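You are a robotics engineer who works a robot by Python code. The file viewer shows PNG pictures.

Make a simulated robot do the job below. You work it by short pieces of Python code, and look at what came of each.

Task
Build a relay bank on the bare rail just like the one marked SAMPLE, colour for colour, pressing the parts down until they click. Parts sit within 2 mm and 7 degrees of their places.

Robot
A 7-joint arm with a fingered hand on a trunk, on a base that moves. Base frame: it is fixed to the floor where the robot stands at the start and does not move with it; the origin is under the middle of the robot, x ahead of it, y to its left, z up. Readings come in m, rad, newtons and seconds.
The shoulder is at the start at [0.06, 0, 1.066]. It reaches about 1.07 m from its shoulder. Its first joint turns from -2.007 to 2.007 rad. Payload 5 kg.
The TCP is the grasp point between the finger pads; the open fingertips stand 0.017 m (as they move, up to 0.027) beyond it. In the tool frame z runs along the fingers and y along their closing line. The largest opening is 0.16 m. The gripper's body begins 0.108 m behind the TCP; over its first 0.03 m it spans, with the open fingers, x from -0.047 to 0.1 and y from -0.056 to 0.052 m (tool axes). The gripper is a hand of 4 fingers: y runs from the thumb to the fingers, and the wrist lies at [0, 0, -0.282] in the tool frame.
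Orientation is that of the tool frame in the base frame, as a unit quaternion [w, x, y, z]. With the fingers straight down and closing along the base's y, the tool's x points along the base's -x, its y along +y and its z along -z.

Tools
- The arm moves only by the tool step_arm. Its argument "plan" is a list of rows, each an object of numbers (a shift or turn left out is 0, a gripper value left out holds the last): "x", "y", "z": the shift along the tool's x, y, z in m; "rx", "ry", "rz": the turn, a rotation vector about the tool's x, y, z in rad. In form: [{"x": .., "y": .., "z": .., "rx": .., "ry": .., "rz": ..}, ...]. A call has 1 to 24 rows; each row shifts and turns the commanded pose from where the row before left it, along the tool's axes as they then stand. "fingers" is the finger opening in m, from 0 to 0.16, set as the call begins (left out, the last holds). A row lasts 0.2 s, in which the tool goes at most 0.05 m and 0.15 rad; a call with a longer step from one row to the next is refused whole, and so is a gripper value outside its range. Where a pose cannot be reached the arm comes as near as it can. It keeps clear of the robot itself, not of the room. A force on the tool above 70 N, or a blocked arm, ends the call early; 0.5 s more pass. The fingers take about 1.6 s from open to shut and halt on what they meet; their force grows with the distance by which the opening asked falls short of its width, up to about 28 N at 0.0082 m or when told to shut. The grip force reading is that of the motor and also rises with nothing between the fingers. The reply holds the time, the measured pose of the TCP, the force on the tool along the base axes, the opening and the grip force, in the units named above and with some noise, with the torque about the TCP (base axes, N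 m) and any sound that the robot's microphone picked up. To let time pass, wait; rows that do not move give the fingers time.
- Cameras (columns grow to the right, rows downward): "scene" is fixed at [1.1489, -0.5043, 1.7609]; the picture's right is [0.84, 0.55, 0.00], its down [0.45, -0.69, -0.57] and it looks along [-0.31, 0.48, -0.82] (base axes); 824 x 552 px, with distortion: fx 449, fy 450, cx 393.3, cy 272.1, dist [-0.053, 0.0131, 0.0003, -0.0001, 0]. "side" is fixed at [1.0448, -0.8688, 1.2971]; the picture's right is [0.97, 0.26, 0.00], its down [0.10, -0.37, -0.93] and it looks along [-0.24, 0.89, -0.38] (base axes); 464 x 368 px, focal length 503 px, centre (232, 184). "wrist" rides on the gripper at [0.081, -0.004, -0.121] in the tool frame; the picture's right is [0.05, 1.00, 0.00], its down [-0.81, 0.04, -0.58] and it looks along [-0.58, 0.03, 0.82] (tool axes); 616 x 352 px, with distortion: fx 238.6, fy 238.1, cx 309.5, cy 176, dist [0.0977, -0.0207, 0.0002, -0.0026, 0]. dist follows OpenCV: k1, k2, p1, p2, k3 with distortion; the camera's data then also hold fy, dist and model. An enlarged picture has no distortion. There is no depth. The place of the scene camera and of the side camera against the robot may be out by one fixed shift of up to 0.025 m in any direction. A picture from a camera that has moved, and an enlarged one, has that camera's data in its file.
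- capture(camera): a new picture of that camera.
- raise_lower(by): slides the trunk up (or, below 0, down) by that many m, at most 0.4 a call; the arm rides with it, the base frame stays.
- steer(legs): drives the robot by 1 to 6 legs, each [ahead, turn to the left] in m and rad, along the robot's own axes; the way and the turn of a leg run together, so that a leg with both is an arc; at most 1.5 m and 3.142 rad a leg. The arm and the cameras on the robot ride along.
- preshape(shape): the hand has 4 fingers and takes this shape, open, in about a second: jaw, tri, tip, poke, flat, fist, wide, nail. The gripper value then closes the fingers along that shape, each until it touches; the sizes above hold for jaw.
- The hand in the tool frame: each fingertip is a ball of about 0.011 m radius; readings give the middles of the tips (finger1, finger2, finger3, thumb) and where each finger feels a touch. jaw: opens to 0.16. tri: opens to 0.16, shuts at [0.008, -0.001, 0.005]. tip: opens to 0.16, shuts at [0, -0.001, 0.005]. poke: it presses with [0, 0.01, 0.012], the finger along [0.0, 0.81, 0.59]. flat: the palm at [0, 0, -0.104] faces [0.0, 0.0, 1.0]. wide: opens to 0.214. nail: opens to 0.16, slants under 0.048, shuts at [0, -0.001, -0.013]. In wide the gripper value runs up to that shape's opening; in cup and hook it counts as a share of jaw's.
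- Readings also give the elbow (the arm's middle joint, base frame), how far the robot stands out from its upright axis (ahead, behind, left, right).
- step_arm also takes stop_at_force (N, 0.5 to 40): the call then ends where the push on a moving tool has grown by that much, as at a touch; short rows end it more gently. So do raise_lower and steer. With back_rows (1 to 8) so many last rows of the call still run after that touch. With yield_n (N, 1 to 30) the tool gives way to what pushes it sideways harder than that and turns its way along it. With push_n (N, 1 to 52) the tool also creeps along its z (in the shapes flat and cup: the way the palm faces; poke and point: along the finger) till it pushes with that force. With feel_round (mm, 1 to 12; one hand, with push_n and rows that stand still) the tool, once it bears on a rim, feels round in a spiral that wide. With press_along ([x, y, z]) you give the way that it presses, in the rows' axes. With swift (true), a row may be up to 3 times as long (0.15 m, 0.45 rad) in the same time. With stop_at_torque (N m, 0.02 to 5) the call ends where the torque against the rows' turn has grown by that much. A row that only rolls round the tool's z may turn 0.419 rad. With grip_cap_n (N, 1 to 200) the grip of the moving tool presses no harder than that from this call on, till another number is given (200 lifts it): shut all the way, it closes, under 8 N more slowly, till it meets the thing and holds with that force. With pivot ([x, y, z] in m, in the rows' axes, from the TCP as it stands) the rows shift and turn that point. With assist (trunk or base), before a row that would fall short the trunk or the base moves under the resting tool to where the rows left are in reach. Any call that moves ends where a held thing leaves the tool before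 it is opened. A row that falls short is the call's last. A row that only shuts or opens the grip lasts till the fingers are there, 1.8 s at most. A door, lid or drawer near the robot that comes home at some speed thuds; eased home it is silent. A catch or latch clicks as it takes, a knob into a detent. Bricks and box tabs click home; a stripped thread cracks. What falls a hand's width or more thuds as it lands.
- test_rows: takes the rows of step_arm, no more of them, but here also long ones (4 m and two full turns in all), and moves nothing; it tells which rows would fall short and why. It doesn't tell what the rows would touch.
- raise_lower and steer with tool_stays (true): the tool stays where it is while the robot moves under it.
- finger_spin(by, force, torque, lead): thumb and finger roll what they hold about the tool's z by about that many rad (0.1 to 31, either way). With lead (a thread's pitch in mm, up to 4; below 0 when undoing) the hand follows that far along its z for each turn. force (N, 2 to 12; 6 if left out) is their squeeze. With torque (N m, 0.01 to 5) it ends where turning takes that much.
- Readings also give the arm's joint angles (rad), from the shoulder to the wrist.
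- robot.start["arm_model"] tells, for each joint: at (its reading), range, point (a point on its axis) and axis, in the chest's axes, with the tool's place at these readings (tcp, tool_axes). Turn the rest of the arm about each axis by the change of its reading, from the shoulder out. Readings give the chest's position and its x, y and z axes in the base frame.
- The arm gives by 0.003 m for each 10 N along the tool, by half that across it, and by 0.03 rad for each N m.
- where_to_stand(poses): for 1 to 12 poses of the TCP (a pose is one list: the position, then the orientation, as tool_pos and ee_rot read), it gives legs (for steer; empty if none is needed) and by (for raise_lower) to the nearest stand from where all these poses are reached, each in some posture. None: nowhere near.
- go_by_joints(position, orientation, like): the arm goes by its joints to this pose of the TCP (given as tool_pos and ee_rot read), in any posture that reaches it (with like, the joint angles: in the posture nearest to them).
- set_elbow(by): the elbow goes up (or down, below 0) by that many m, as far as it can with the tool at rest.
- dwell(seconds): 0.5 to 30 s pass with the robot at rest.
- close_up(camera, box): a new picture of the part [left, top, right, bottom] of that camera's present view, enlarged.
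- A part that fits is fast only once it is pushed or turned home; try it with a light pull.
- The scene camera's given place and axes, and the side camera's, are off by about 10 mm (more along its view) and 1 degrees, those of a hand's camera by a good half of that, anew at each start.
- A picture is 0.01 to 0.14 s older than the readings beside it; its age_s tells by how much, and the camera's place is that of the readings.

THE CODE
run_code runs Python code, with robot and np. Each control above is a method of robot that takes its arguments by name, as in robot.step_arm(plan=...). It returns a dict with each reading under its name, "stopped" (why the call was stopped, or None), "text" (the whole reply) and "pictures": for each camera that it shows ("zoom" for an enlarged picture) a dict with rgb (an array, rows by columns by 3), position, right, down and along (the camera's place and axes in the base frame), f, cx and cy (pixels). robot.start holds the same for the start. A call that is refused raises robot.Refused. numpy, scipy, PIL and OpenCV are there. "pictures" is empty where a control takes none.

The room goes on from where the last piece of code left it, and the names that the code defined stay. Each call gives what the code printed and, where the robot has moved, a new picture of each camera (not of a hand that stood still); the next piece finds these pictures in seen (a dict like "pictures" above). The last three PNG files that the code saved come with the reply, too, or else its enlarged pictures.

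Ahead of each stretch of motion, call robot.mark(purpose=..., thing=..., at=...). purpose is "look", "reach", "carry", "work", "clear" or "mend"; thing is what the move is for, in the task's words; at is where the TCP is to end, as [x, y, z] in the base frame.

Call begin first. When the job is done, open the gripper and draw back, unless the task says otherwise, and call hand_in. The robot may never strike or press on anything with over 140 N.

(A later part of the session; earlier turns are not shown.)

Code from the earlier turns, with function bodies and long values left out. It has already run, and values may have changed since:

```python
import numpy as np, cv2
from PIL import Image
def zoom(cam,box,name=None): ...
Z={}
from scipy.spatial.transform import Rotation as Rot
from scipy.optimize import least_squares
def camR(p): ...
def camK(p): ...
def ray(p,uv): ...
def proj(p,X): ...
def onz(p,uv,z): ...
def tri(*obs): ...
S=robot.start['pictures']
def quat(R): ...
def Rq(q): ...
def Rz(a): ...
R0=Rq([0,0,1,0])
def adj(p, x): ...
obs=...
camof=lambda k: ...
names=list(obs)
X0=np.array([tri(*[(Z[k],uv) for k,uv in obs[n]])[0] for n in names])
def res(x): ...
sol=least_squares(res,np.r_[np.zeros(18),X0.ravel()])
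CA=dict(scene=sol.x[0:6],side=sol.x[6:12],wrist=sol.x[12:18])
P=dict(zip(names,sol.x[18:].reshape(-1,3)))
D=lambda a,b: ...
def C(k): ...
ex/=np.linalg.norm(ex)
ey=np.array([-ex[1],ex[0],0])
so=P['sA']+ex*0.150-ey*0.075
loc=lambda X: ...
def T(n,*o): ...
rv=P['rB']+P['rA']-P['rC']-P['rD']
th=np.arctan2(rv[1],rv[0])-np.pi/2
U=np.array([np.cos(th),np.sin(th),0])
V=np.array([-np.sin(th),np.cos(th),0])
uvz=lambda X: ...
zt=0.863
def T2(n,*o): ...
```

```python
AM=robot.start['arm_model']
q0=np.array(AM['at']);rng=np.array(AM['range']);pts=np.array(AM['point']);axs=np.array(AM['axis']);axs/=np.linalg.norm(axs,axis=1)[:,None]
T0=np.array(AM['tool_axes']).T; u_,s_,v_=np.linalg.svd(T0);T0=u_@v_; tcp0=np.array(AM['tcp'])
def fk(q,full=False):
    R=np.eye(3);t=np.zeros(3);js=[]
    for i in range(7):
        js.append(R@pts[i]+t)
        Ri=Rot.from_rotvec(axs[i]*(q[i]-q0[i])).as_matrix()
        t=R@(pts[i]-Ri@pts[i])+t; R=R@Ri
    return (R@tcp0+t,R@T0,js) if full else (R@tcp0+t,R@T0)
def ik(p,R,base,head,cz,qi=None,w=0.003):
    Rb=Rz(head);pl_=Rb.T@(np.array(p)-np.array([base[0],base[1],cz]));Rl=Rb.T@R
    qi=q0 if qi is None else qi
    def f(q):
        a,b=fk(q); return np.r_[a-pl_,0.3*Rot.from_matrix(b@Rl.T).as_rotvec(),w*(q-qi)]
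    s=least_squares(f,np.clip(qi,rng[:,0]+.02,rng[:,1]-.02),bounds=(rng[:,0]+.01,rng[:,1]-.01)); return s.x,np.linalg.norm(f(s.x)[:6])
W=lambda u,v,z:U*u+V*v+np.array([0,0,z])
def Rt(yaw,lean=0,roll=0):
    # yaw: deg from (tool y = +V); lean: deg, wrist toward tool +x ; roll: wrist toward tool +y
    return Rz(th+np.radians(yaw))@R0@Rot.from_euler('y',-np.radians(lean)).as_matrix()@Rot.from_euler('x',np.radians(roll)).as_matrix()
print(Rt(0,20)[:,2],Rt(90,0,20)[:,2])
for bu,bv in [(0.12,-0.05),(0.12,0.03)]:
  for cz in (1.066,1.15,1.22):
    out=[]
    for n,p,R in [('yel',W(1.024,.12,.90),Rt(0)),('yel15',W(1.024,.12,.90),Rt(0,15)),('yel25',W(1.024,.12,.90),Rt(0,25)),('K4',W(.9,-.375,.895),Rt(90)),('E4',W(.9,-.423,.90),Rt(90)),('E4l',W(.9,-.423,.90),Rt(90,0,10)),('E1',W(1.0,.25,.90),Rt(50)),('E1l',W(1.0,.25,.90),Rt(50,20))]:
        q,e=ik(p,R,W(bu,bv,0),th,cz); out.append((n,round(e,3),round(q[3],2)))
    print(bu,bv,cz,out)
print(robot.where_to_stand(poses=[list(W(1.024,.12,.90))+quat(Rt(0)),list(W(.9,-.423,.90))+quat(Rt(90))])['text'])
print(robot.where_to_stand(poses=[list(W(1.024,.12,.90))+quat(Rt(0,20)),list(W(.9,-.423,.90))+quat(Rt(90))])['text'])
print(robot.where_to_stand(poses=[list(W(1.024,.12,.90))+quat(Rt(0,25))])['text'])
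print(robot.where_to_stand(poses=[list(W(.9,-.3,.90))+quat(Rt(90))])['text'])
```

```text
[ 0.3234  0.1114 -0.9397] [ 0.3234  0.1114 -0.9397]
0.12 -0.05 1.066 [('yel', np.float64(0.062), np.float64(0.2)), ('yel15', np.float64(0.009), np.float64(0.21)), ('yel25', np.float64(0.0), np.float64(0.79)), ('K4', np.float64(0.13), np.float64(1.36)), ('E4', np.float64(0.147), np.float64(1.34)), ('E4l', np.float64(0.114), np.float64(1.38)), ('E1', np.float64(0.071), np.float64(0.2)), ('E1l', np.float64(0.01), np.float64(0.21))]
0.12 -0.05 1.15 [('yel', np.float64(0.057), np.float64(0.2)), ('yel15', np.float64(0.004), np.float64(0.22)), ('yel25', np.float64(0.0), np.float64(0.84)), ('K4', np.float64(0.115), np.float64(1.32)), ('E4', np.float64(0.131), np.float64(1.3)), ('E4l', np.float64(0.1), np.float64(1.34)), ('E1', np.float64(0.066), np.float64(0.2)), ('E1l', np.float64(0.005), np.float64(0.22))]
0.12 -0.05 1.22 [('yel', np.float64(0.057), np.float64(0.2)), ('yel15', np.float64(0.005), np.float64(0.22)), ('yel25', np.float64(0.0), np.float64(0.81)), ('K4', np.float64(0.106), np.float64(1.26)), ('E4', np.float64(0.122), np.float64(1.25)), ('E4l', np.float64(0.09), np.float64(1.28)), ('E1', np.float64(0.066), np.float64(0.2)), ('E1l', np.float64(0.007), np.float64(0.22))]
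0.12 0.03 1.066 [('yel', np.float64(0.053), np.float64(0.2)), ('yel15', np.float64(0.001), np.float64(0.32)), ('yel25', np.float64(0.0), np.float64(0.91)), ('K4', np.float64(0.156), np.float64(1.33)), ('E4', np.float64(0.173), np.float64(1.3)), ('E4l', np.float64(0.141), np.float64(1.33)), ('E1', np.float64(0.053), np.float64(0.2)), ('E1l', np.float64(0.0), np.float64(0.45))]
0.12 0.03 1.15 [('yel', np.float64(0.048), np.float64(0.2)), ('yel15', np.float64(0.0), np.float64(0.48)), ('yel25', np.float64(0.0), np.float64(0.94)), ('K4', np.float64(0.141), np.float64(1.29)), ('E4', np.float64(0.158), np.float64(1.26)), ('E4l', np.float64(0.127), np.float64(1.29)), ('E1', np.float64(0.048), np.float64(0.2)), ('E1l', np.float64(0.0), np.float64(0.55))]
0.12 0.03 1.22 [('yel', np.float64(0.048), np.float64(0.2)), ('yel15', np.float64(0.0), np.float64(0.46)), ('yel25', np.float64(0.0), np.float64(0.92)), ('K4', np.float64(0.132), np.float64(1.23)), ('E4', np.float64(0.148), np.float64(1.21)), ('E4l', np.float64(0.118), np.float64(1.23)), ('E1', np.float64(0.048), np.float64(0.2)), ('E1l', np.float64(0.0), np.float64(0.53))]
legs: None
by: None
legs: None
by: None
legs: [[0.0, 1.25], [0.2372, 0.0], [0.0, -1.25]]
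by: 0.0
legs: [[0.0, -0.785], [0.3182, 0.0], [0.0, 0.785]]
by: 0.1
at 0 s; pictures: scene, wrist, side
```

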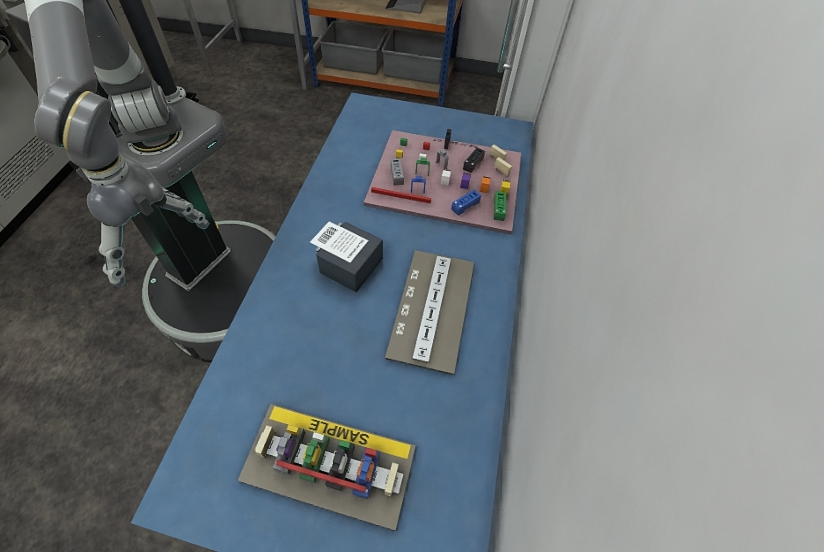

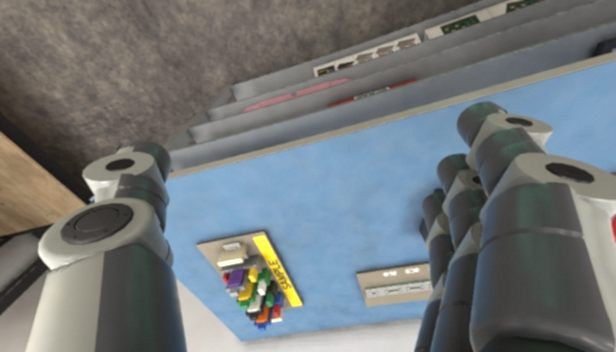

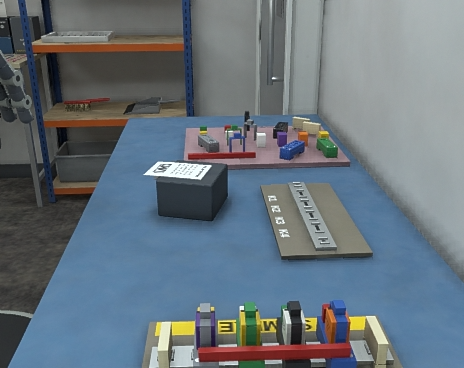

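```python
zk=0.8735
tops=dict(
 sock_grey=('k1',[(244,201),(310,196),(335,329),(262,333)],.028),
 sock_black=('k2',[(388,167),(448,192),(353,318),(291,291)],.028),
 sock_blue=('k3',[(369,219),(419,259),(257,371),(207,322)],.028),
 sock_green=('k3',[(525,229),(601,235),(599,396),(514,388)],.028),
 rel_white=('k2',[(146,324),(200,332),(191,380),(133,372)],.035),
 rel_purple=('k2',[(288,351),(342,359),(335,405),(277,397)],.035),
 rel_orange=('k2',[(432,376),(487,385),(481,432),(423,424)],.035),
 rel_yellow=('k2',[(577,402),(632,410),(630,458),(571,450)],.035),
 mod_green=('k1',[(315,54),(359,60),(356,73),(311,67)],.022),
 mod_red=('k1',[(471,81),(516,88),(514,100),(468,94)],.022),
 mod_yellow=('k1',[(285,134),(331,140),(328,153),(280,147)],.022),
 mod_white=('k1',[(445,162),(491,169),(489,182),(441,176)],.022),
 end1=('k2',[(513,145),(605,206),(586,220),(494,159)],.038),
 end2=('k2',[(547,236),(642,302),(623,316),(527,251)],.038),
 bar=('k1',[(118,393),(523,467),(521,477),(113,403)],.012),
 clip_blue=('k1',[(387,333),(485,338),(484,353),(386,349)],.046),
 clip_green=('k1',[(422,207),(516,217),(514,235),(418,225)],.046),
 clip_grey=('k1',[(580,137),(641,184),(619,197),(561,148)],.046),
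 clip_black=('k2',[(176,52),(203,54),(189,99),(161,96)],.046))
import matplotlib; matplotlib.use('Agg'); import matplotlib.pyplot as plt
fig,ax=plt.subplots(figsize=(12,9))
KIT={}
for n,(k,c,h) in tops.items():
    X=np.array([uvz(onz(C(k),uv,zk+h)) for uv in c]); ctr=X.mean(0)
    a=(X[0]+X[1]-X[2]-X[3])/2; b=(X[1]+X[2]-X[0]-X[3])/2
    print(n,ctr,'a',round(np.linalg.norm(a)*1000,1),round(np.degrees(np.arctan2(a[1],a[0])),1),'b',round(np.linalg.norm(b)*1000,1),round(np.degrees(np.arctan2(b[1],b[0])),1))
    KIT[n]=X; ax.fill(X[:,0],X[:,1],alpha=.5); ax.text(ctr[0],ctr[1],n,ha='center')
ax.axvline(1.09);ax.set_aspect('equal');ax.grid();fig.savefig('map.png',dpi=80)
for uu in (1.0,1.04,1.06,1.08):
    r=robot.where_to_stand(poses=[list(W(uu,-.16,.90))+quat(Rt(-180,-20))]); 
    print(uu,r['legs'],r['by'], None if not r['legs'] else uvz(np.array([np.cos(r['legs'][0][1]),np.sin(r['legs'][0][1]),0])*r['legs'][1][0]) if len(r['legs'])>1 else '')
```

```text
Traceback (most recent call last):
  File "code13", line 23, in <module>
    import matplotlib; matplotlib.use('Agg'); import matplotlib.pyplot as plt
    ^^^^^^^^^^^^^^^^^
ModuleNotFoundError: No module named 'matplotlib'
at 0 s; pictures: none, as the robot has not moved
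```

```python
KIT={}
im=np.full((800,1100,3),255,np.uint8)
px=lambda X:(int((X[0]-0.62)*2200),int((0.33-X[1])*2200))
for n,(k,c,h) in tops.items():
    X=np.array([uvz(onz(C(k),uv,zk+h)) for uv in c]); ctr=X.mean(0)
    a=(X[0]+X[1]-X[2]-X[3])/2; b=(X[1]+X[2]-X[0]-X[3])/2
    print(n,ctr,'a',round(np.linalg.norm(a)*1000,1),round(np.degrees(np.arctan2(a[1],a[0])),1),'b',round(np.linalg.norm(b)*1000,1),round(np.degrees(np.arctan2(b[1],b[0])),1))
    KIT[n]=X; cv2.fillPoly(im,[np.array([px(x) for x in X])],(170,200,230)); cv2.putText(im,n,px(ctr),0,0.45,(0,0,0),1)
cv2.line(im,px((1.09,0)),px((1.09,.33)),(0,0,0),2); cv2.circle(im,px((.65,.3)),24,(255,0,0),1)
Image.fromarray(im).save('map.png')
for uu in (1.0,1.04,1.06,1.08):
    r=robot.where_to_stand(poses=[list(W(uu,-.16,.90))+quat(Rt(-180,-20))]); 
    print(uu,r['legs'],r['by'], None if not r['legs'] else uvz(np.array([np.cos(r['legs'][0][1]),np.sin(r['legs'][0][1]),0])*r['legs'][1][0]) if len(r['legs'])>1 else '')
```

```text
sock_grey [0.714  0.1067 0.9015] a 82.4 109.9 b 29.1 21.0
sock_black [0.9229 0.2136 0.9015] a 91.6 72.7 b 27.7 -19.6
sock_blue [0.9256 0.0347 0.9015] a 87.4 54.9 b 28.0 -40.2
sock_green [1.0153 0.0491 0.9015] a 84.1 94.2 b 29.7 8.3
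rel_white [0.8549 0.1178 0.9085] a 28.4 91.2 b 21.9 3.4
rel_purple [0.9111 0.118  0.9085] a 26.9 90.9 b 21.7 3.3
rel_orange [0.9676 0.1182 0.9085] a 27.5 90.9 b 21.8 2.8
rel_yellow [1.024  0.1188 0.9085] a 27.2 92.1 b 21.7 3.7
mod_green [0.7018 0.248  0.8955] a 9.4 93.4 b 20.1 3.6
mod_red [0.7732 0.2482 0.8955] a 8.8 94.2 b 20.4 2.8
mod_yellow [0.702  0.191  0.8955] a 9.0 91.9 b 20.8 4.4
mod_white [0.7733 0.1911 0.8955] a 9.1 93.2 b 20.5 3.5
end1 [0.9886 0.257  0.9115] a 12.9 58.8 b 49.6 -35.2
end2 [1.0082 0.2027 0.9115] a 12.8 58.3 b 50.3 -35.7
bar [0.746  0.0277 0.8855] a 6.0 89.5 b 169.0 0.7
clip_blue [0.7866 0.056  0.9195] a 9.1 99.2 b 39.2 11.5
clip_green [0.7841 0.1317 0.9195] a 11.3 95.1 b 39.5 6.4
clip_grey [0.8312 0.1807 0.9195] a 12.2 54.9 b 38.2 -38.7
clip_black [0.8327 0.2745 0.9195] a 30.8 88.5 b 11.4 7.3
1.0 [[0.15, 0.0]] 0.1 
1.04 None None None
1.06 None None None
1.08 None None None
at 0 s; pictures: scene, wrist, side, map.png
```

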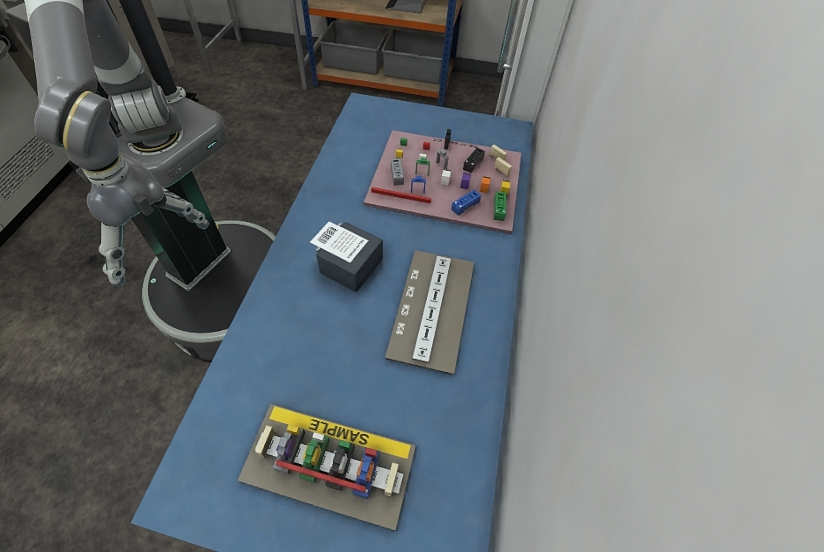

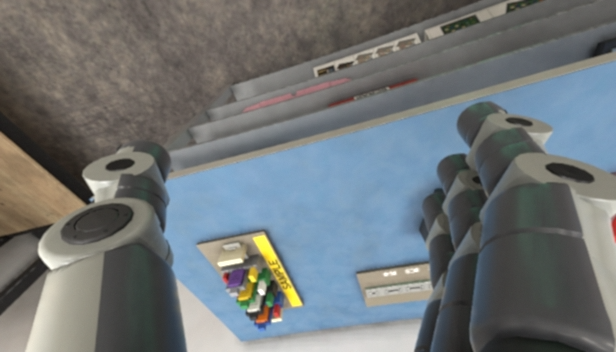

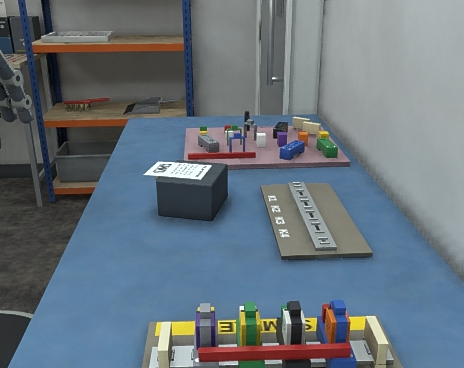

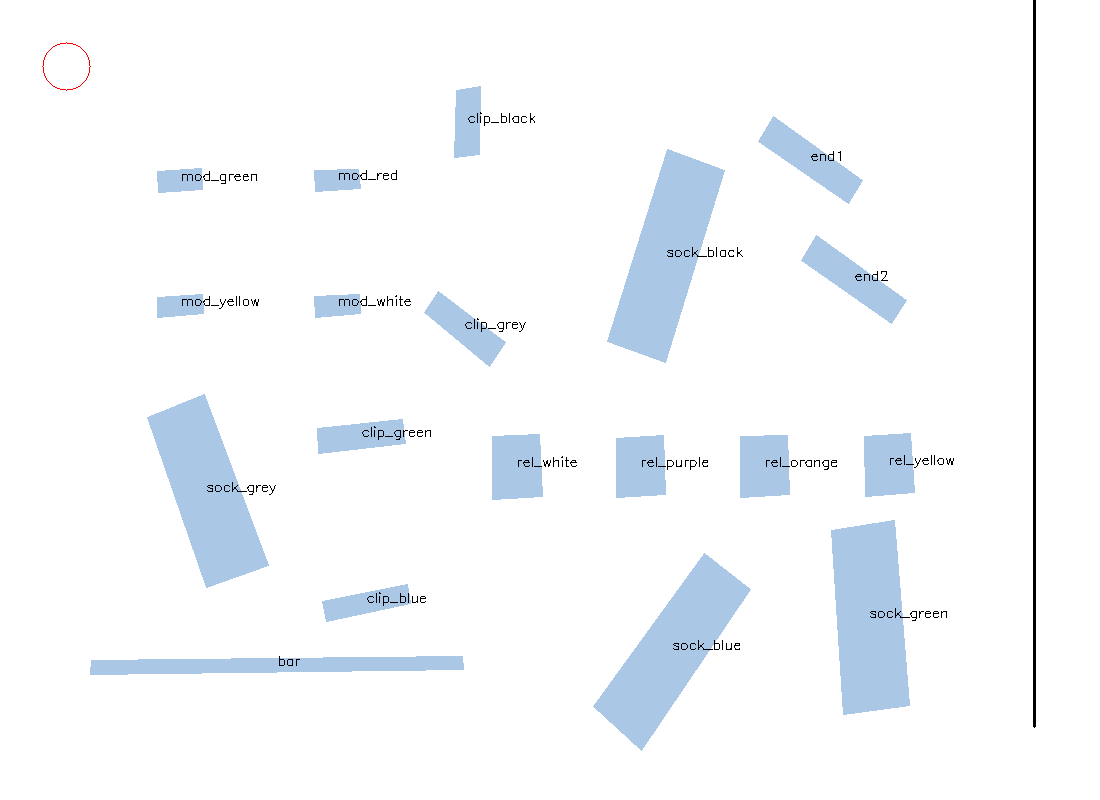

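```python
for q4 in (0.035,0.1,0.2,0.3,0.4,0.5,0.6,0.7,0.8,0.9):
    q=q0.copy();q[3]=q4;a,b,js=fk(q,True);print(q4,round(np.linalg.norm(js[5]-js[1]),4),end='; ')
print()
def rows_between(p0,Ra,p1,Rb,n,rv=None):
    rv=Rot.from_matrix(Rb@Ra.T).as_rotvec() if rv is None else rv
    out=[];Rp=Ra;pp=np.array(p0,float)
    for i in range(1,n+1):
        s=i/n;p=np.array(p0)+(np.array(p1)-np.array(p0))*s;R=Rot.from_rotvec(rv*s).as_matrix()@Ra
        d=Rp.T@(p-pp);w=Rot.from_matrix(Rp.T@R).as_rotvec()
        out.append(dict(x=d[0],y=d[1],z=d[2],rx=w[0],ry=w[1],rz=w[2]));Rp=R;pp=p
    return [{k:float(v) for k,v in r.items()} for r in out]
ps=np.array(robot.start['tool_pos'])
Rm=Rz(np.radians(-120))@R0
pa=np.array([0.06+0.66,0,0.80])
rows=rows_between(ps,R0,pa,Rm,4)+rows_between(pa,Rm,pa+[0.14,0,0],Rm,14)
r=robot.test_rows(plan=rows);print(r['text'])
```

```text
0.035 0.7812; 0.1 0.7829; 0.2 0.7839; 0.3 0.783; 0.4 0.7801; 0.5 0.7752; 0.6 0.7685; 0.7 0.7598; 0.8 0.7491; 0.9 0.7367; 
would fall short: row 17, 18 (row 17: the arm is stretched; short by 0.008 m and 0.0 rad; no clear posture reaches the last pose from here; it does with the base 0.1 m ahead and 0.0 to the left; it does with the tool turned by [0.14, -0.506, 0.0] rad about the base axes; with assist the robot looks for a place from which the rows are in reach)
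fingertips at the last pose, as now bent (base frame): [[0.955, -0.02, 0.793], [0.94, -0.046, 0.793], [0.925, -0.072, 0.793], [0.782, 0.045, 0.796]]
at 0 s; pictures: scene, wrist, side
```

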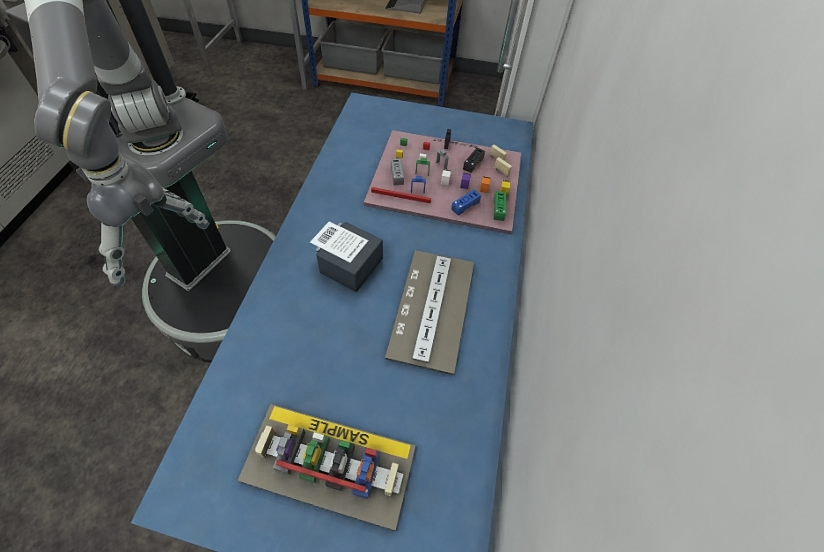

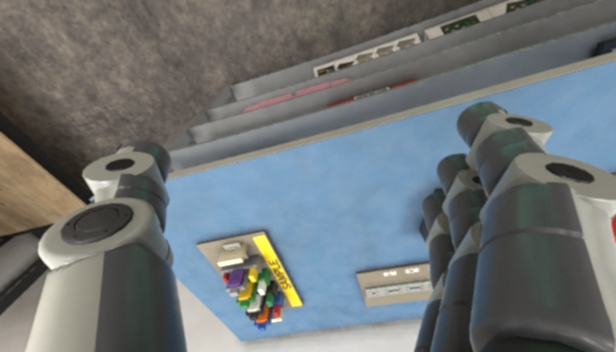

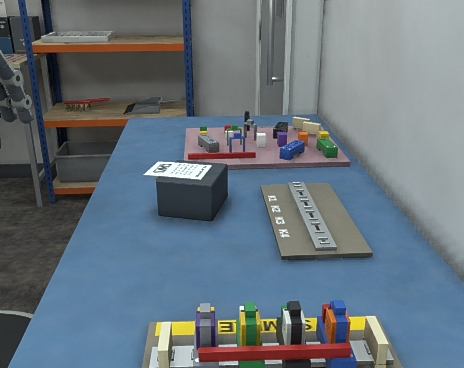

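```python
def legs_end(legs,s=(0,0,0)):
    x,y,h=s
    for d,a in legs:
        if abs(a)<1e-6: x+=d*np.cos(h);y+=d*np.sin(h)
        else: x+=d/a*(np.sin(h+a)-np.sin(h));y-=d/a*(np.cos(h+a)-np.cos(h));h+=a
    return x,y,h
for vv in (-0.2,0.0,0.5):
  for uu in (0.9,0.92,0.94,0.96):
    r=robot.where_to_stand(poses=[list(W(uu,vv,.95))+quat(Rt(-90,0))]); 
    if r['legs'] is not None:
        x,y,h=legs_end(r['legs']);print(uu,vv,uvz(np.array([x,y,0])),round(h,2),r['by'])
    else: print(uu,vv,None)
```

```text
0.9 -0.2 [ 0.1418 -0.0488  0.    ] 0 0.1
0.92 -0.2 [ 0.1418 -0.0488  0.    ] 0 0.1
0.94 -0.2 None
0.96 -0.2 None
0.9 0.0 [ 0.1418 -0.0488  0.    ] 0 0.1
0.92 0.0 [ 0.1418 -0.0488  0.    ] 0 0.1
0.94 0.0 [ 0.1418 -0.0488  0.    ] 0.26 0.1
0.96 0.0 None
0.9 0.5 [0.3396 0.7556 0.    ] 0.0 0.0
0.92 0.5 [0.3396 0.7556 0.    ] 0.0 0.0
0.94 0.5 [0.3396 0.7556 0.    ] 0.0 0.0
0.96 0.5 [0.3396 0.7556 0.    ] 0.0 0.0
at 0 s; pictures: scene, wrist, side
```

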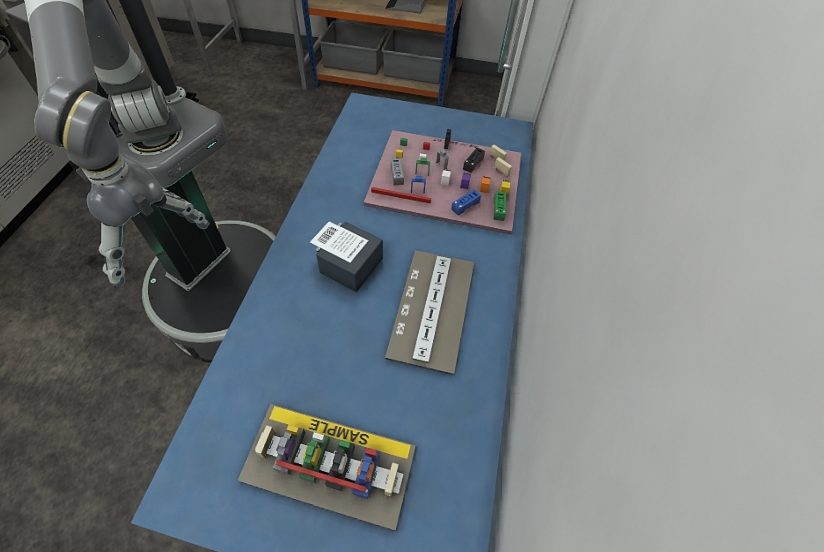

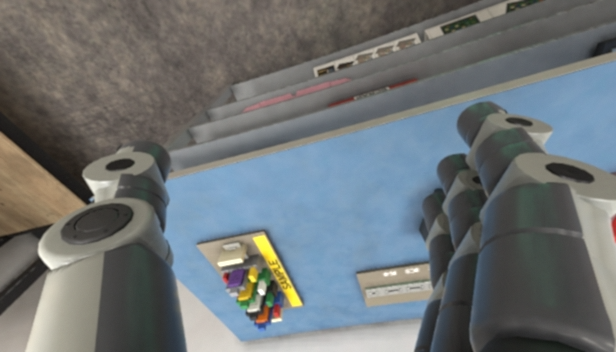

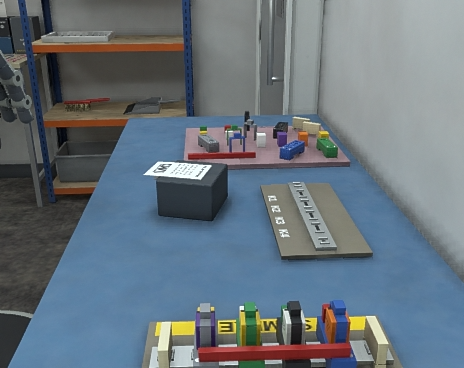

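```python
tgt=W(0.141,-0.128,0); hf=th-np.radians(6)
def f(x):
    e=legs_end([[x[0],x[1]],[x[0],x[2]]]); return [e[0]-tgt[0],e[1]-tgt[1],e[2]-hf]
x=least_squares(f,[0.1,-0.7,0.9]).x; legs=[[float(x[0]),float(x[1])],[float(x[0]),float(x[2])]];print(legs,tgt)
robot.mark(purpose='reach',thing='relay bank kit and bare rail',at=[0.72,-0.24,1.09])
r=robot.preshape(shape='tip');print(r['text'])
r=robot.steer(legs=legs);print(r['text'])
```

```text
[[0.09983056383513941, -0.9232543665734546], [0.09983056383513941, 1.1501805098625368]] [ 0.175  -0.0751  0.    ]
time: 0.9
tool_pos: [0.4892, -0.2945, 1.089]
ee_rot: [0.0, 0.0, 1.0, 0.0]
contact_force: [0.0, -0.4, 0.0]
moment: [-0.02, 0.01, 0.01]
opening: 0.1599
grasp_force: 0.1
shape: tip
fingertips: [[0.0301, 0.1245, -0.0143], [-0.0004, 0.0894, 0.0067], [-0.0299, 0.1244, -0.0137], [0.0002, -0.0936, 0.0042]]
joint angles: [0.614, 0.243, 0.016, 1.585, -0.464, 1.566, -2.632]
elbow: [0.1678, -0.0714, 1.4316]
trunk travel left (down, up): [-0.675, 0.315]
robot x, y, heading: [-0.0, 0.0012, 0.003]
stands out: [0.556, 0.302, 0.345, 0.404]
chest position: [-0.0, 0.0004, 1.0656]
chest axes: [[1.0, 0.0, -0.0001], [0.0, 1.0, 0.0], [0.0001, 0.0, 1.0]]
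time: 6.7
tool_pos: [0.7246, -0.2392, 1.0879]
ee_rot: [0.0, -0.126, 0.992, 0.0]
contact_force: [-0.3, 0.1, 0.4]
moment: [0.0, -0.01, -0.04]
opening: 0.1599
grasp_force: 0.1
shape: tip
fingertips: [[0.0301, 0.1245, -0.0143], [0.0006, 0.09, 0.0057], [-0.0299, 0.1244, -0.0137], [0.0002, -0.0936, 0.0042]]
joint angles: [0.614, 0.243, 0.016, 1.587, -0.464, 1.564, -2.628]
elbow: [0.3571, -0.1061, 1.4329]
trunk travel left (down, up): [-0.675, 0.315]
robot x, y, heading: [0.1782, -0.0773, 0.252]
stands out: [0.555, 0.302, 0.345, 0.403]
chest position: [0.1777, -0.0756, 1.0664]
chest axes: [[0.9683, 0.2498, 0.0001], [-0.2498, 0.9683, 0.0001], [0.0, -0.0002, 1.0]]
at 7 s; pictures: scene, wrist, side
```

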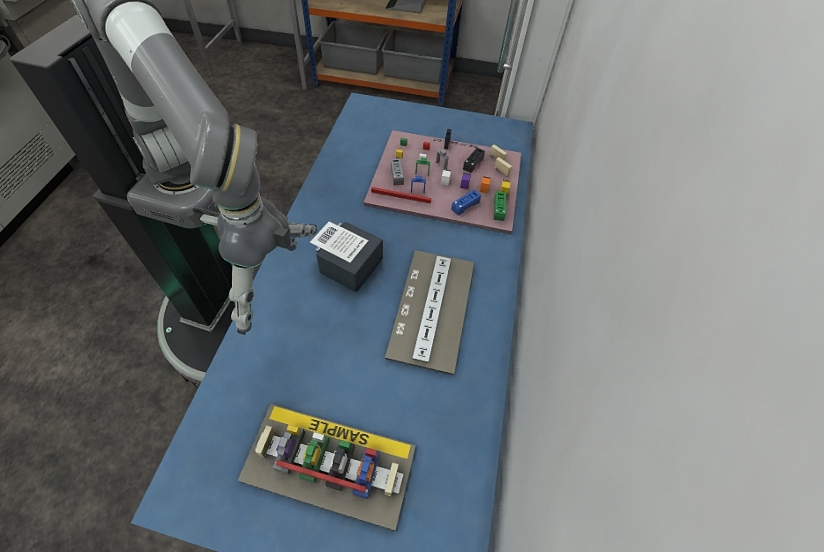

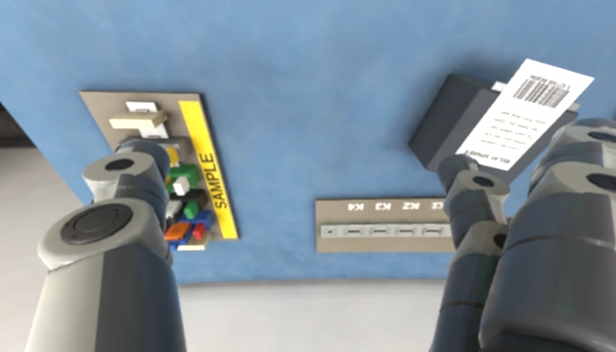

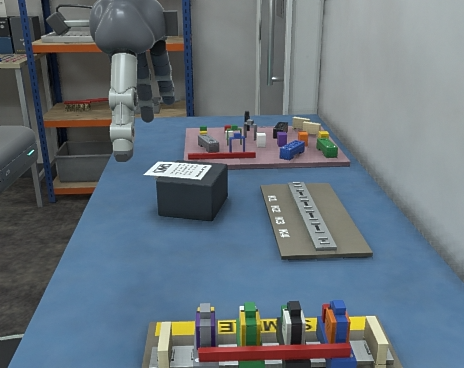

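```python
print(r['tool_pos'],r['ee_rot'])
LAST=r
Z['w1_full']=seen['wrist']
print({a:b for a,b in Z['w1_full'].items() if a!='rgb'})
Z['w1_sample']=zoom('wrist',[70,80,260,260])
Z['w1_rail']=zoom('wrist',[305,185,455,270],'a.png')
Z['w1_s']=zoom('wrist',[70,80,220,170],'b.png')
Z['hand1']=zoom('side',[80,30,200,170],'c.png')
```

```text
[0.7246, -0.2392, 1.0879] [0.0, -0.126, 0.992, 0.0]
{'position': array([ 0.648 , -0.2628,  1.2085]), 'right': array([-0.3001,  0.9539,  0.0019]), 'down': array([0.7778, 0.2436, 0.5794]), 'along': array([ 0.5522,  0.1753, -0.815 ]), 'f': 238.6, 'cx': 309.5, 'cy': 176.0, 'fy': 238.1, 'dist': array([ 0.0977, -0.0207,  0.0002, -0.0026,  0.    ]), 'model': 'radial', 'age_s': 0.044}
at 7 s; pictures: a.png, b.png, c.png
```

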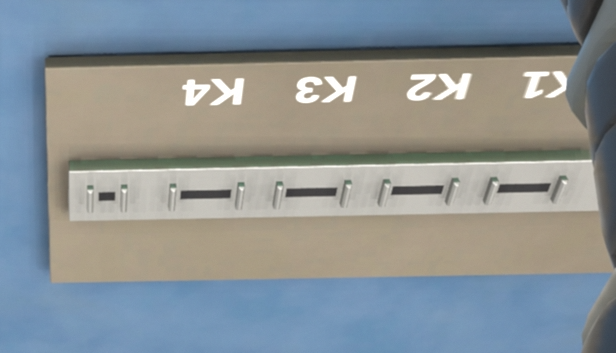

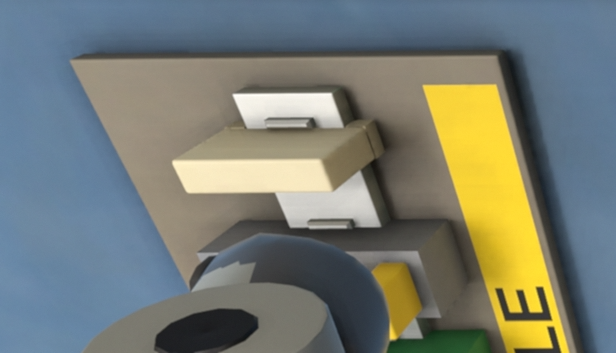

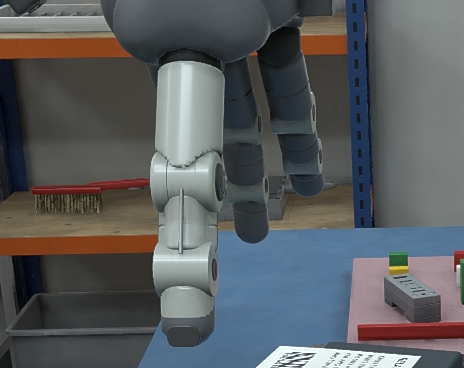

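```python
from scipy.interpolate import CubicSpline, PchipInterpolator
class St: pass
st=St(); st.p=np.array(LAST['tool_pos']); st.R=Rq(LAST['ee_rot']); st.log=[]
def upd(r,show=True):
    global LAST; LAST=r
    pm=np.array(r['tool_pos']);Rm=Rq(r['ee_rot'])
    st.log.append((r['time'],st.p.copy(),st.R.copy(),pm,Rm,r['pictures'].get('wrist')))
    if show:
        print('t',r['time'],'uvz',uvz(pm),'meas-cmd mm',np.round((uvz(pm)-uvz(st.p))*1000,1),'rot mrad',np.round(Rot.from_matrix(Rm@st.R.T).as_rotvec()*1000,1),'F',r['contact_force'],'M',r['moment'],'open',r['opening'],'grip',r['grasp_force'],'stop',r['stopped'])
        print('   q',r['joint angles'],'chest z',r['chest position'][2],'tips',r['fingertips'])
        ex_=[l for l in r['text'].split('\n') if l.split(':')[0] not in ('time','tool_pos','ee_rot','contact_force','moment','opening','grasp_force','shape','fingertips','joint angles','elbow','trunk travel left (down, up)','robot x, y, heading','stands out','chest position','chest axes')]
        if ex_: print('   ',ex_)
    return r
def poses2rows(poses,p=None,R=None):
    pp=st.p if p is None else p;Rp=st.R if R is None else R;out=[]
    for p_,R_ in poses:
        d=Rp.T@(p_-pp);w=Rot.from_matrix(Rp.T@R_).as_rotvec()
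        out.append({k:float(v) for k,v in zip(('x','y','z','rx','ry','rz'),np.r_[d,w])});pp=p_;Rp=R_
    return out
def Rt(yaw,lean=0,roll=0):
    return Rz(th+np.radians(yaw))@R0@Rot.from_euler('y',-np.radians(lean)).as_matrix()@Rot.from_euler('x',np.radians(roll)).as_matrix()
def ylr(R,near=-110):
    M=(Rz(th)@R0).T@R
    a=Rot.from_matrix(M).as_euler('ZYX',degrees=True); y=-a[0]
    y=y+360*np.round((near-y)/360); return np.array([y,-a[1],a[2]])
st.yaw=ylr(st.R,0)[0]
def path(way,vmax=0.045,wmax=0.14):
    # way: list of (u,v,z,yaw,lean,roll); smooth path from the commanded pose
    cur=np.r_[st.p@U,st.p@V,st.p[2],ylr(st.R,st.yaw)]
    K=np.array([cur]+[list(w) for w in way],float)
    seg=np.maximum(np.linalg.norm(np.diff(K[:,:3],axis=0),axis=1)/vmax,np.linalg.norm(np.radians(np.diff(K[:,3:],axis=0)),axis=1)/wmax)+1e-3
    s=np.r_[0,np.cumsum(seg)];f=PchipInterpolator(s,K)
    ss=np.linspace(0,s[-1],400);Q=f(ss)
    c=np.r_[0,np.cumsum(np.maximum(np.linalg.norm(np.diff(Q[:,:3],axis=0),axis=1)/vmax,np.linalg.norm(np.radians(np.diff(Q[:,3:],axis=0)),axis=1)/wmax)+1e-9)]
    n=int(np.ceil(c[-1]+1.0)) if c[-1]>0.3 else 1
    w=np.ones(n)
    if n>=3: w[0]=0.6;w[-1]=0.4
    t=np.cumsum(w)/w.sum()*c[-1]
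    Q=f(np.interp(t,c,ss));Q[-1]=K[-1]
    return [(W(*q[:3]),Rt(*q[3:])) for q in Q],Q
def go(way,fingers=None,vmax=0.045,wmax=0.14,test=False,show=True,**kw):
    ps,Q=path(way,vmax,wmax)
    if test:
        k=int(np.ceil(len(ps)/24)); sel=ps[::-1][::k][::-1]
        return robot.test_rows(plan=poses2rows(sel))['text']
    nchunk=int(np.ceil(len(ps)/24));idx=np.array_split(np.arange(len(ps)),nchunk)
    for ii in idx:
        ch=[ps[i] for i in ii];a=dict(kw)
        if fingers is not None: a['fingers']=float(fingers)
        r=robot.step_arm(plan=poses2rows(ch),**a)
        st.p,st.R=ch[-1];st.yaw=Q[ii[-1],3]
        upd(r,show and (ii is idx[-1] or r['stopped'] is not None))
        if r['stopped']:
            st.p=np.array(r['tool_pos']);st.R=Rq(r['ee_rot']);break
    return r
print(uvz(st.p),ylr(st.R,0),np.abs(Rt(*ylr(Rt(-200,-20,5),-180))-Rt(-200,-20,5)).max())
robot.mark(purpose='reach',thing='blue socket',at=list(W(0.925,0.035,0.97)))
upd(robot.raise_lower(by=0.12,tool_stays=True))
print(go([(0.87,-0.27,1.01,-90,0,0),(0.925,0.035,0.98,-218,-10,0)],test=True))
```

```text
[ 0.6072 -0.4621  1.0879] [-4.5245 -0.      0.    ] 1.1102230246251565e-16
t 9.1 uvz [ 0.6092 -0.4609  1.0877] meas-cmd mm [ 2.   1.2 -0.2] rot mrad [ 0.3 -2.   2. ] F [0.7, -0.2, -0.2] M [0.01, 0.04, -0.01] open 0.1599 grip 0.2 stop None
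   q [0.614, 0.332, 0.017, 1.777, -0.34, 1.213, -2.501] chest z 1.1829 tips [[0.0301, 0.1245, -0.0143], [0.0006, 0.09, 0.0057], [-0.0299, 0.1244, -0.0137], [0.0002, -0.0936, 0.0042]]
every row is in reach
fingertips at the last pose, as now bent (base frame): [[0.85, 0.209, 1.0], [0.837, 0.25, 0.975], [0.795, 0.228, 0.989], [0.896, 0.423, 0.977]]
at 9 s; pictures: scene, wrist, side
```

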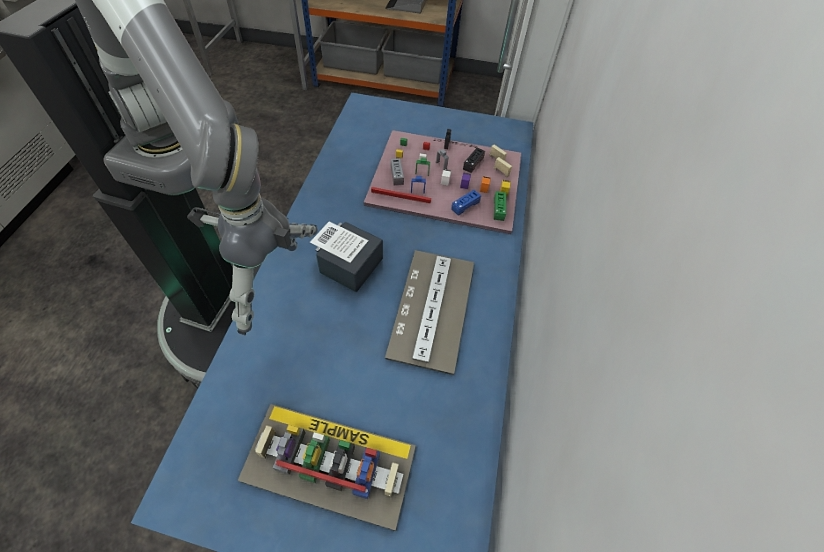

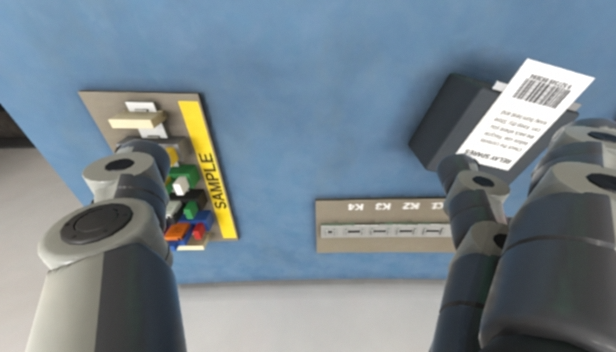

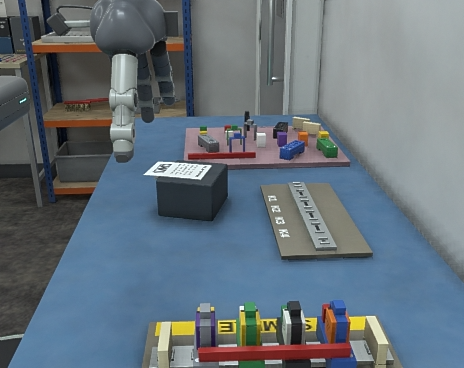

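```python
Z['w2_rail']=zoom('wrist',[305,185,455,270])
r=go([(0.885,-0.225,1.0,-90,0,0)],fingers=0.10)
Z['w3_full']=r['pictures']['wrist']
print({a:b for a,b in Z['w3_full'].items() if a!='rgb'})
```

```text
t 11.8 uvz [ 0.8866 -0.2241  0.9996] meas-cmd mm [ 1.6  0.9 -0.4] rot mrad [-4.4  0.7 -3.4] F [0.6, -0.7, 0.5] M [-0.04, -0.02, -0.02] open 0.0997 grip 0.0 stop None
   q [-0.047, 0.853, -0.178, 1.161, -0.236, 1.349, -0.585] chest z 1.1829 tips [[0.0306, 0.1246, -0.0142], [-0.0002, 0.0611, 0.0061], [-0.0304, 0.1238, -0.0142], [-0.0005, -0.0627, 0.0039]]
    ["joints allow a turn about the tool's z of: [4.887, -2.618]"]
Traceback (most recent call last):
  File "code20", line 4, in <module>
    Z['w3_full']=r['pictures']['wrist']
                 ~~~~~~~~~~~~~^^^^^^^^^
KeyError: 'wrist'
at 12 s; pictures: scene, wrist, side, 059_zoom.png
```

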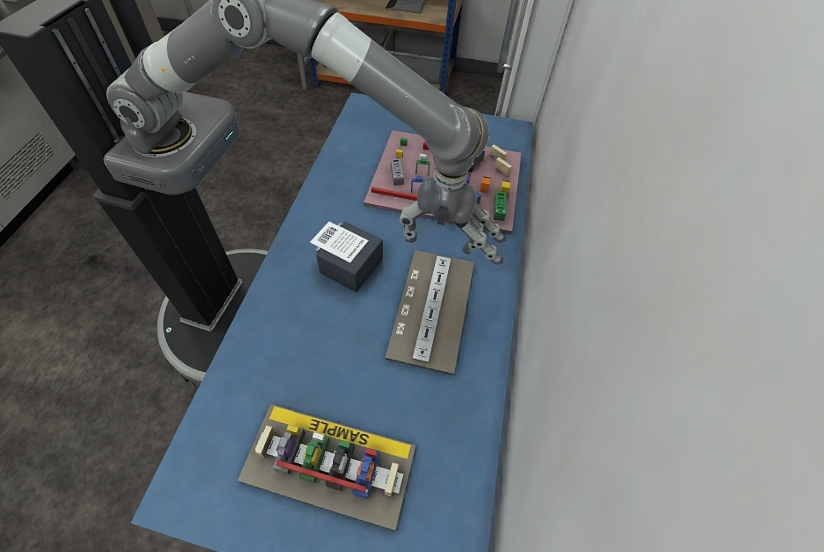

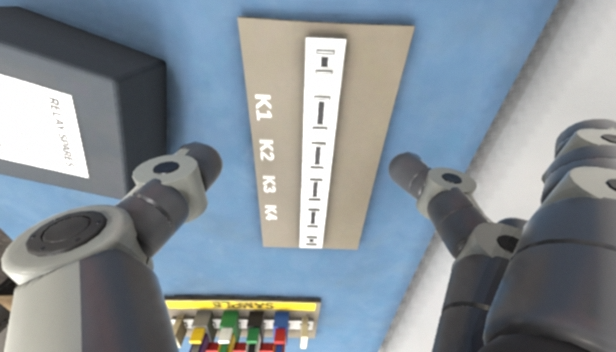

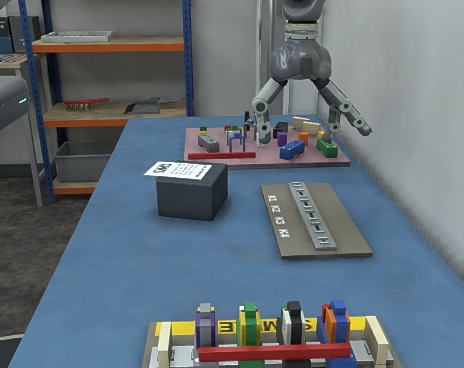

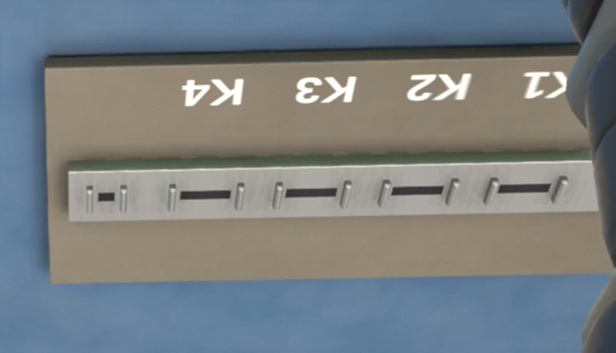

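```python
Z['w3_full']=seen['wrist']
print({a:b for a,b in Z['w3_full'].items() if a!='rgb'})
Z['w3_a']=zoom('wrist',[225,5,425,125])
Z['w3_b']=zoom('wrist',[225,140,425,260])
Z['w3_s']=zoom('wrist',[160,270,340,352])
Z['w3_c']=zoom('wrist',[270,25,380,135],'a.png')
Z['w3_d']=zoom('wrist',[265,130,365,255],'b.png')
Z['hand3']=zoom('side',[240,30,385,150],'c.png')
```

```text
{'position': array([0.8799, 0.1529, 1.12  ]), 'right': array([ 0.929 ,  0.3699, -0.0026]), 'down': array([ 0.3027, -0.7563,  0.58  ]), 'along': array([ 0.2125, -0.5397, -0.8147]), 'f': 238.6, 'cx': 309.5, 'cy': 176.0, 'fy': 238.1, 'dist': array([ 0.0977, -0.0207,  0.0002, -0.0026,  0.    ]), 'model': 'radial', 'age_s': 0.033}
at 12 s; pictures: a.png, b.png, c.png
```

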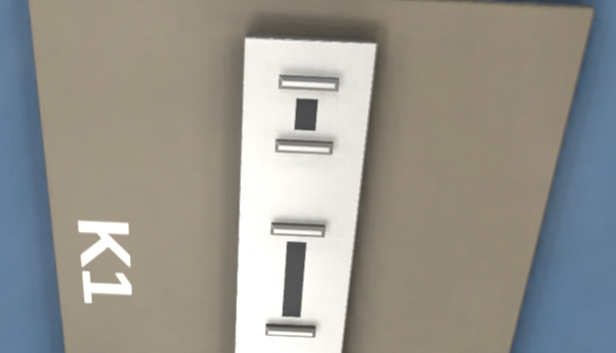

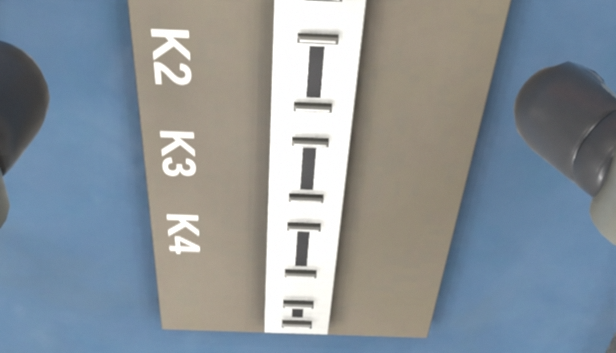

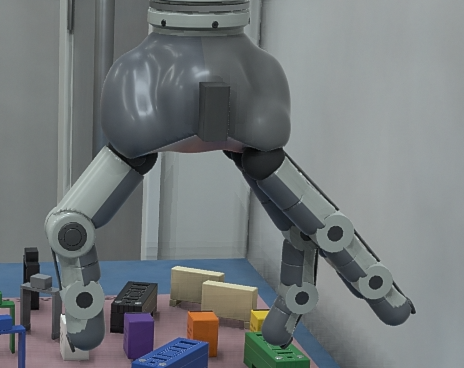

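```python
from scipy.ndimage import map_coordinates, gaussian_filter
B=np.array([U,V,[0,0,1.]]).T   # uvz -> base
CAL=dict(wrist=np.zeros(6),scene=CA['scene'].copy(),side=CA['side'].copy())
def kind(p):
    pos=np.array(p['position'])
    if np.linalg.norm(pos-[1.1489,-0.5043,1.7609])<1e-3: return 'scene'
    if np.linalg.norm(pos-[1.0448,-0.8688,1.2971])<1e-3: return 'side'
    return 'wrist'
def cam(p,cal=None,ex=None):
    # returns (M,o) in uvz frame: x_cam=M@(X-o)
    cal=CAL if cal is None else cal;k=kind(p);x=cal[k];M=camR(p);o=np.array(p['position'],float)
    if k=='wrist':
        o=o+M.T@x[3:];M=Rot.from_rotvec(x[:3]).as_matrix().T@M
    else:
        o=o+x[3:];M=M@Rot.from_rotvec(x[:3]).as_matrix().T
    M=M@B;o=B.T@o
    ex=p.get('ex') if ex is None else ex
    if ex is not None: o=o+ex[3:];M=M@Rot.from_rotvec(ex[:3]).as_matrix().T
    return M,o
def pj(p,X,c=None):
    M,o=cam(p) if c is None else c;x=(np.atleast_2d(X)-o)@M.T;n=x[:,:2]/x[:,2:]
    if p.get('dist') is not None:
        k1,k2,p1,p2,k3=p['dist'];r2=(n**2).sum(1);f=1+k1*r2+k2*r2**2;a,b=n.T
        n=np.c_[a*f+2*p1*a*b+p2*(r2+2*a*a),b*f+p1*(r2+2*b*b)+2*p2*a*b]
    return n*[p['f'],p.get('fy',p['f'])]+[p['cx']-HALF,p['cy']-HALF]
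HALF=0.5
def bz(p,uv,z):
    M,o=cam(p);d=M.T@np.array([(uv[0]+HALF-p['cx'])/p['f'],(uv[1]+HALF-p['cy'])/p['f'],1]);return o+d*(z-o[2])/d[2]
def tri2(*obs):
    A=np.zeros((3,3));b=np.zeros(3);rs=[]
    for p,uv in obs:
        M,o=cam(p);v=M.T@np.array([(uv[0]+HALF-p['cx'])/p['f'],(uv[1]+HALF-p['cy'])/p['f'],1]);v/=np.linalg.norm(v)
        Mm=np.eye(3)-np.outer(v,v);A+=Mm;b+=Mm@o;rs.append((o,Mm))
    X=np.linalg.solve(A,b);return X,[round(float(np.linalg.norm(M@(X-o)))*1000,2) for o,M in rs]
def blob(p,uv,rad=40,light=False):
    g=p['rgb'].astype(float).mean(2);x,y=int(round(uv[0])),int(round(uv[1]))
    g=-g if light else g
    y0,x0=max(0,y-rad),max(0,x-rad);sub=g[y0:y+rad+1,x0:x+rad+1];lo=np.median(g[y-1:y+2,x-1:x+2])
    m=(sub<lo+25).astype(np.uint8);n,lab=cv2.connectedComponents(m,connectivity=4);m=(lab==lab[y-y0,x-x0]).astype(np.uint8)
    d=cv2.dilate(m,np.ones((3,3)),iterations=2);ring=cv2.dilate(m,np.ones((3,3)),iterations=3)-d;hi=np.median(sub[ring>0])
    w=np.clip((hi-sub)/(hi-lo),0,1)*d;yy,xx=np.indices(sub.shape);return np.array([(w*xx).sum()/w.sum()+x0,(w*yy).sum()/w.sum()+y0])
def montage(ps,name,cols=2):
    ims=[cv2.resize(i,(616,int(616*i.shape[0]/i.shape[1]))) if i.shape[1]!=616 else i for i in ps];h=max(i.shape[0] for i in ims)
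    ims=[np.pad(i,((0,h-i.shape[0]),(0,0),(0,0))) for i in ims]
    while len(ims)%cols: ims.append(np.zeros_like(ims[0]))
    Image.fromarray(np.vstack([np.hstack(ims[i:i+cols]) for i in range(0,len(ims),cols)])).save(name)
slots={'w3_c':{0:(306,114),1:(294,279)},'w3_d':{2:(316,71),3:(308,168),4:(302,249),5:(297,313)},
 'w1_rail':{5:(106,196),4:(205,194),3:(311,192),2:(417,190),1:(524,188)},'w2_rail':{5:(106,197),4:(205,195),3:(311,193),2:(417,191),1:(524,189)},
 'w_rail':{5:(186,228),4:(299,211),3:(424,192)},
 'rail':{0:(421,90),1:(407,150),2:(392,217),3:(376,289),4:(358,363),5:(341,438)}}
SL={k:{i:blob(Z[k],uv,45) for i,uv in d.items()} for k,d in slots.items()}
for k in SL: print(k,{i:np.round(v,1) for i,v in SL[k].items()})
for i in range(6): print(i,tri2(*[(Z[k],SL[k][i]) for k in SL if i in SL[k] and k!='rail']) if i else '')
montage([Z['w3_a']['rgb'],Z['w3_b']['rgb'],Z['w3_s']['rgb'],Z['w1_sample']['rgb']],'a.png')
```

```text
w3_c {0: array([305.6, 114. ]), 1: array([293.6, 278.5])}
w3_d {2: array([314.8,  71.4]), 3: array([307.7, 168.2]), 4: array([301.8, 248.5]), 5: array([297.1, 312.9])}
w1_rail {5: array([106.4, 196. ]), 4: array([205.3, 194. ]), 3: array([310.8, 191.9]), 2: array([417.1, 189.7]), 1: array([523.6, 187.6])}
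w2_rail {5: array([105.9, 196.5]), 4: array([205. , 194.5]), 3: array([310.8, 192.4]), 2: array([417.1, 190.2]), 1: array([523.9, 188. ])}
w_rail {5: array([185.3, 227.8]), 4: array([299.2, 210.7]), 3: array([423.4, 192.1])}
rail {0: array([420.7,  89.1]), 1: array([406.8, 149.3]), 2: array([391.3, 216.8]), 3: array([374.9, 288.1]), 4: array([357.7, 363.1]), 5: array([340.6, 437.8])}
0 
1 (array([ 0.8963, -0.2302,  0.8832]), [0.75, 0.98, 0.51])
2 (array([ 0.8965, -0.2804,  0.8831]), [0.67, 0.96, 0.55])
3 (array([ 0.8967, -0.33  ,  0.8838]), [0.61, 0.79, 1.52, 1.9])
4 (array([ 0.8968, -0.3802,  0.8838]), [0.63, 0.87, 1.58, 1.91])
5 (array([ 0.8968, -0.4275,  0.884 ]), [0.91, 1.01, 1.62, 1.88])
at 12 s; pictures: a.png
```

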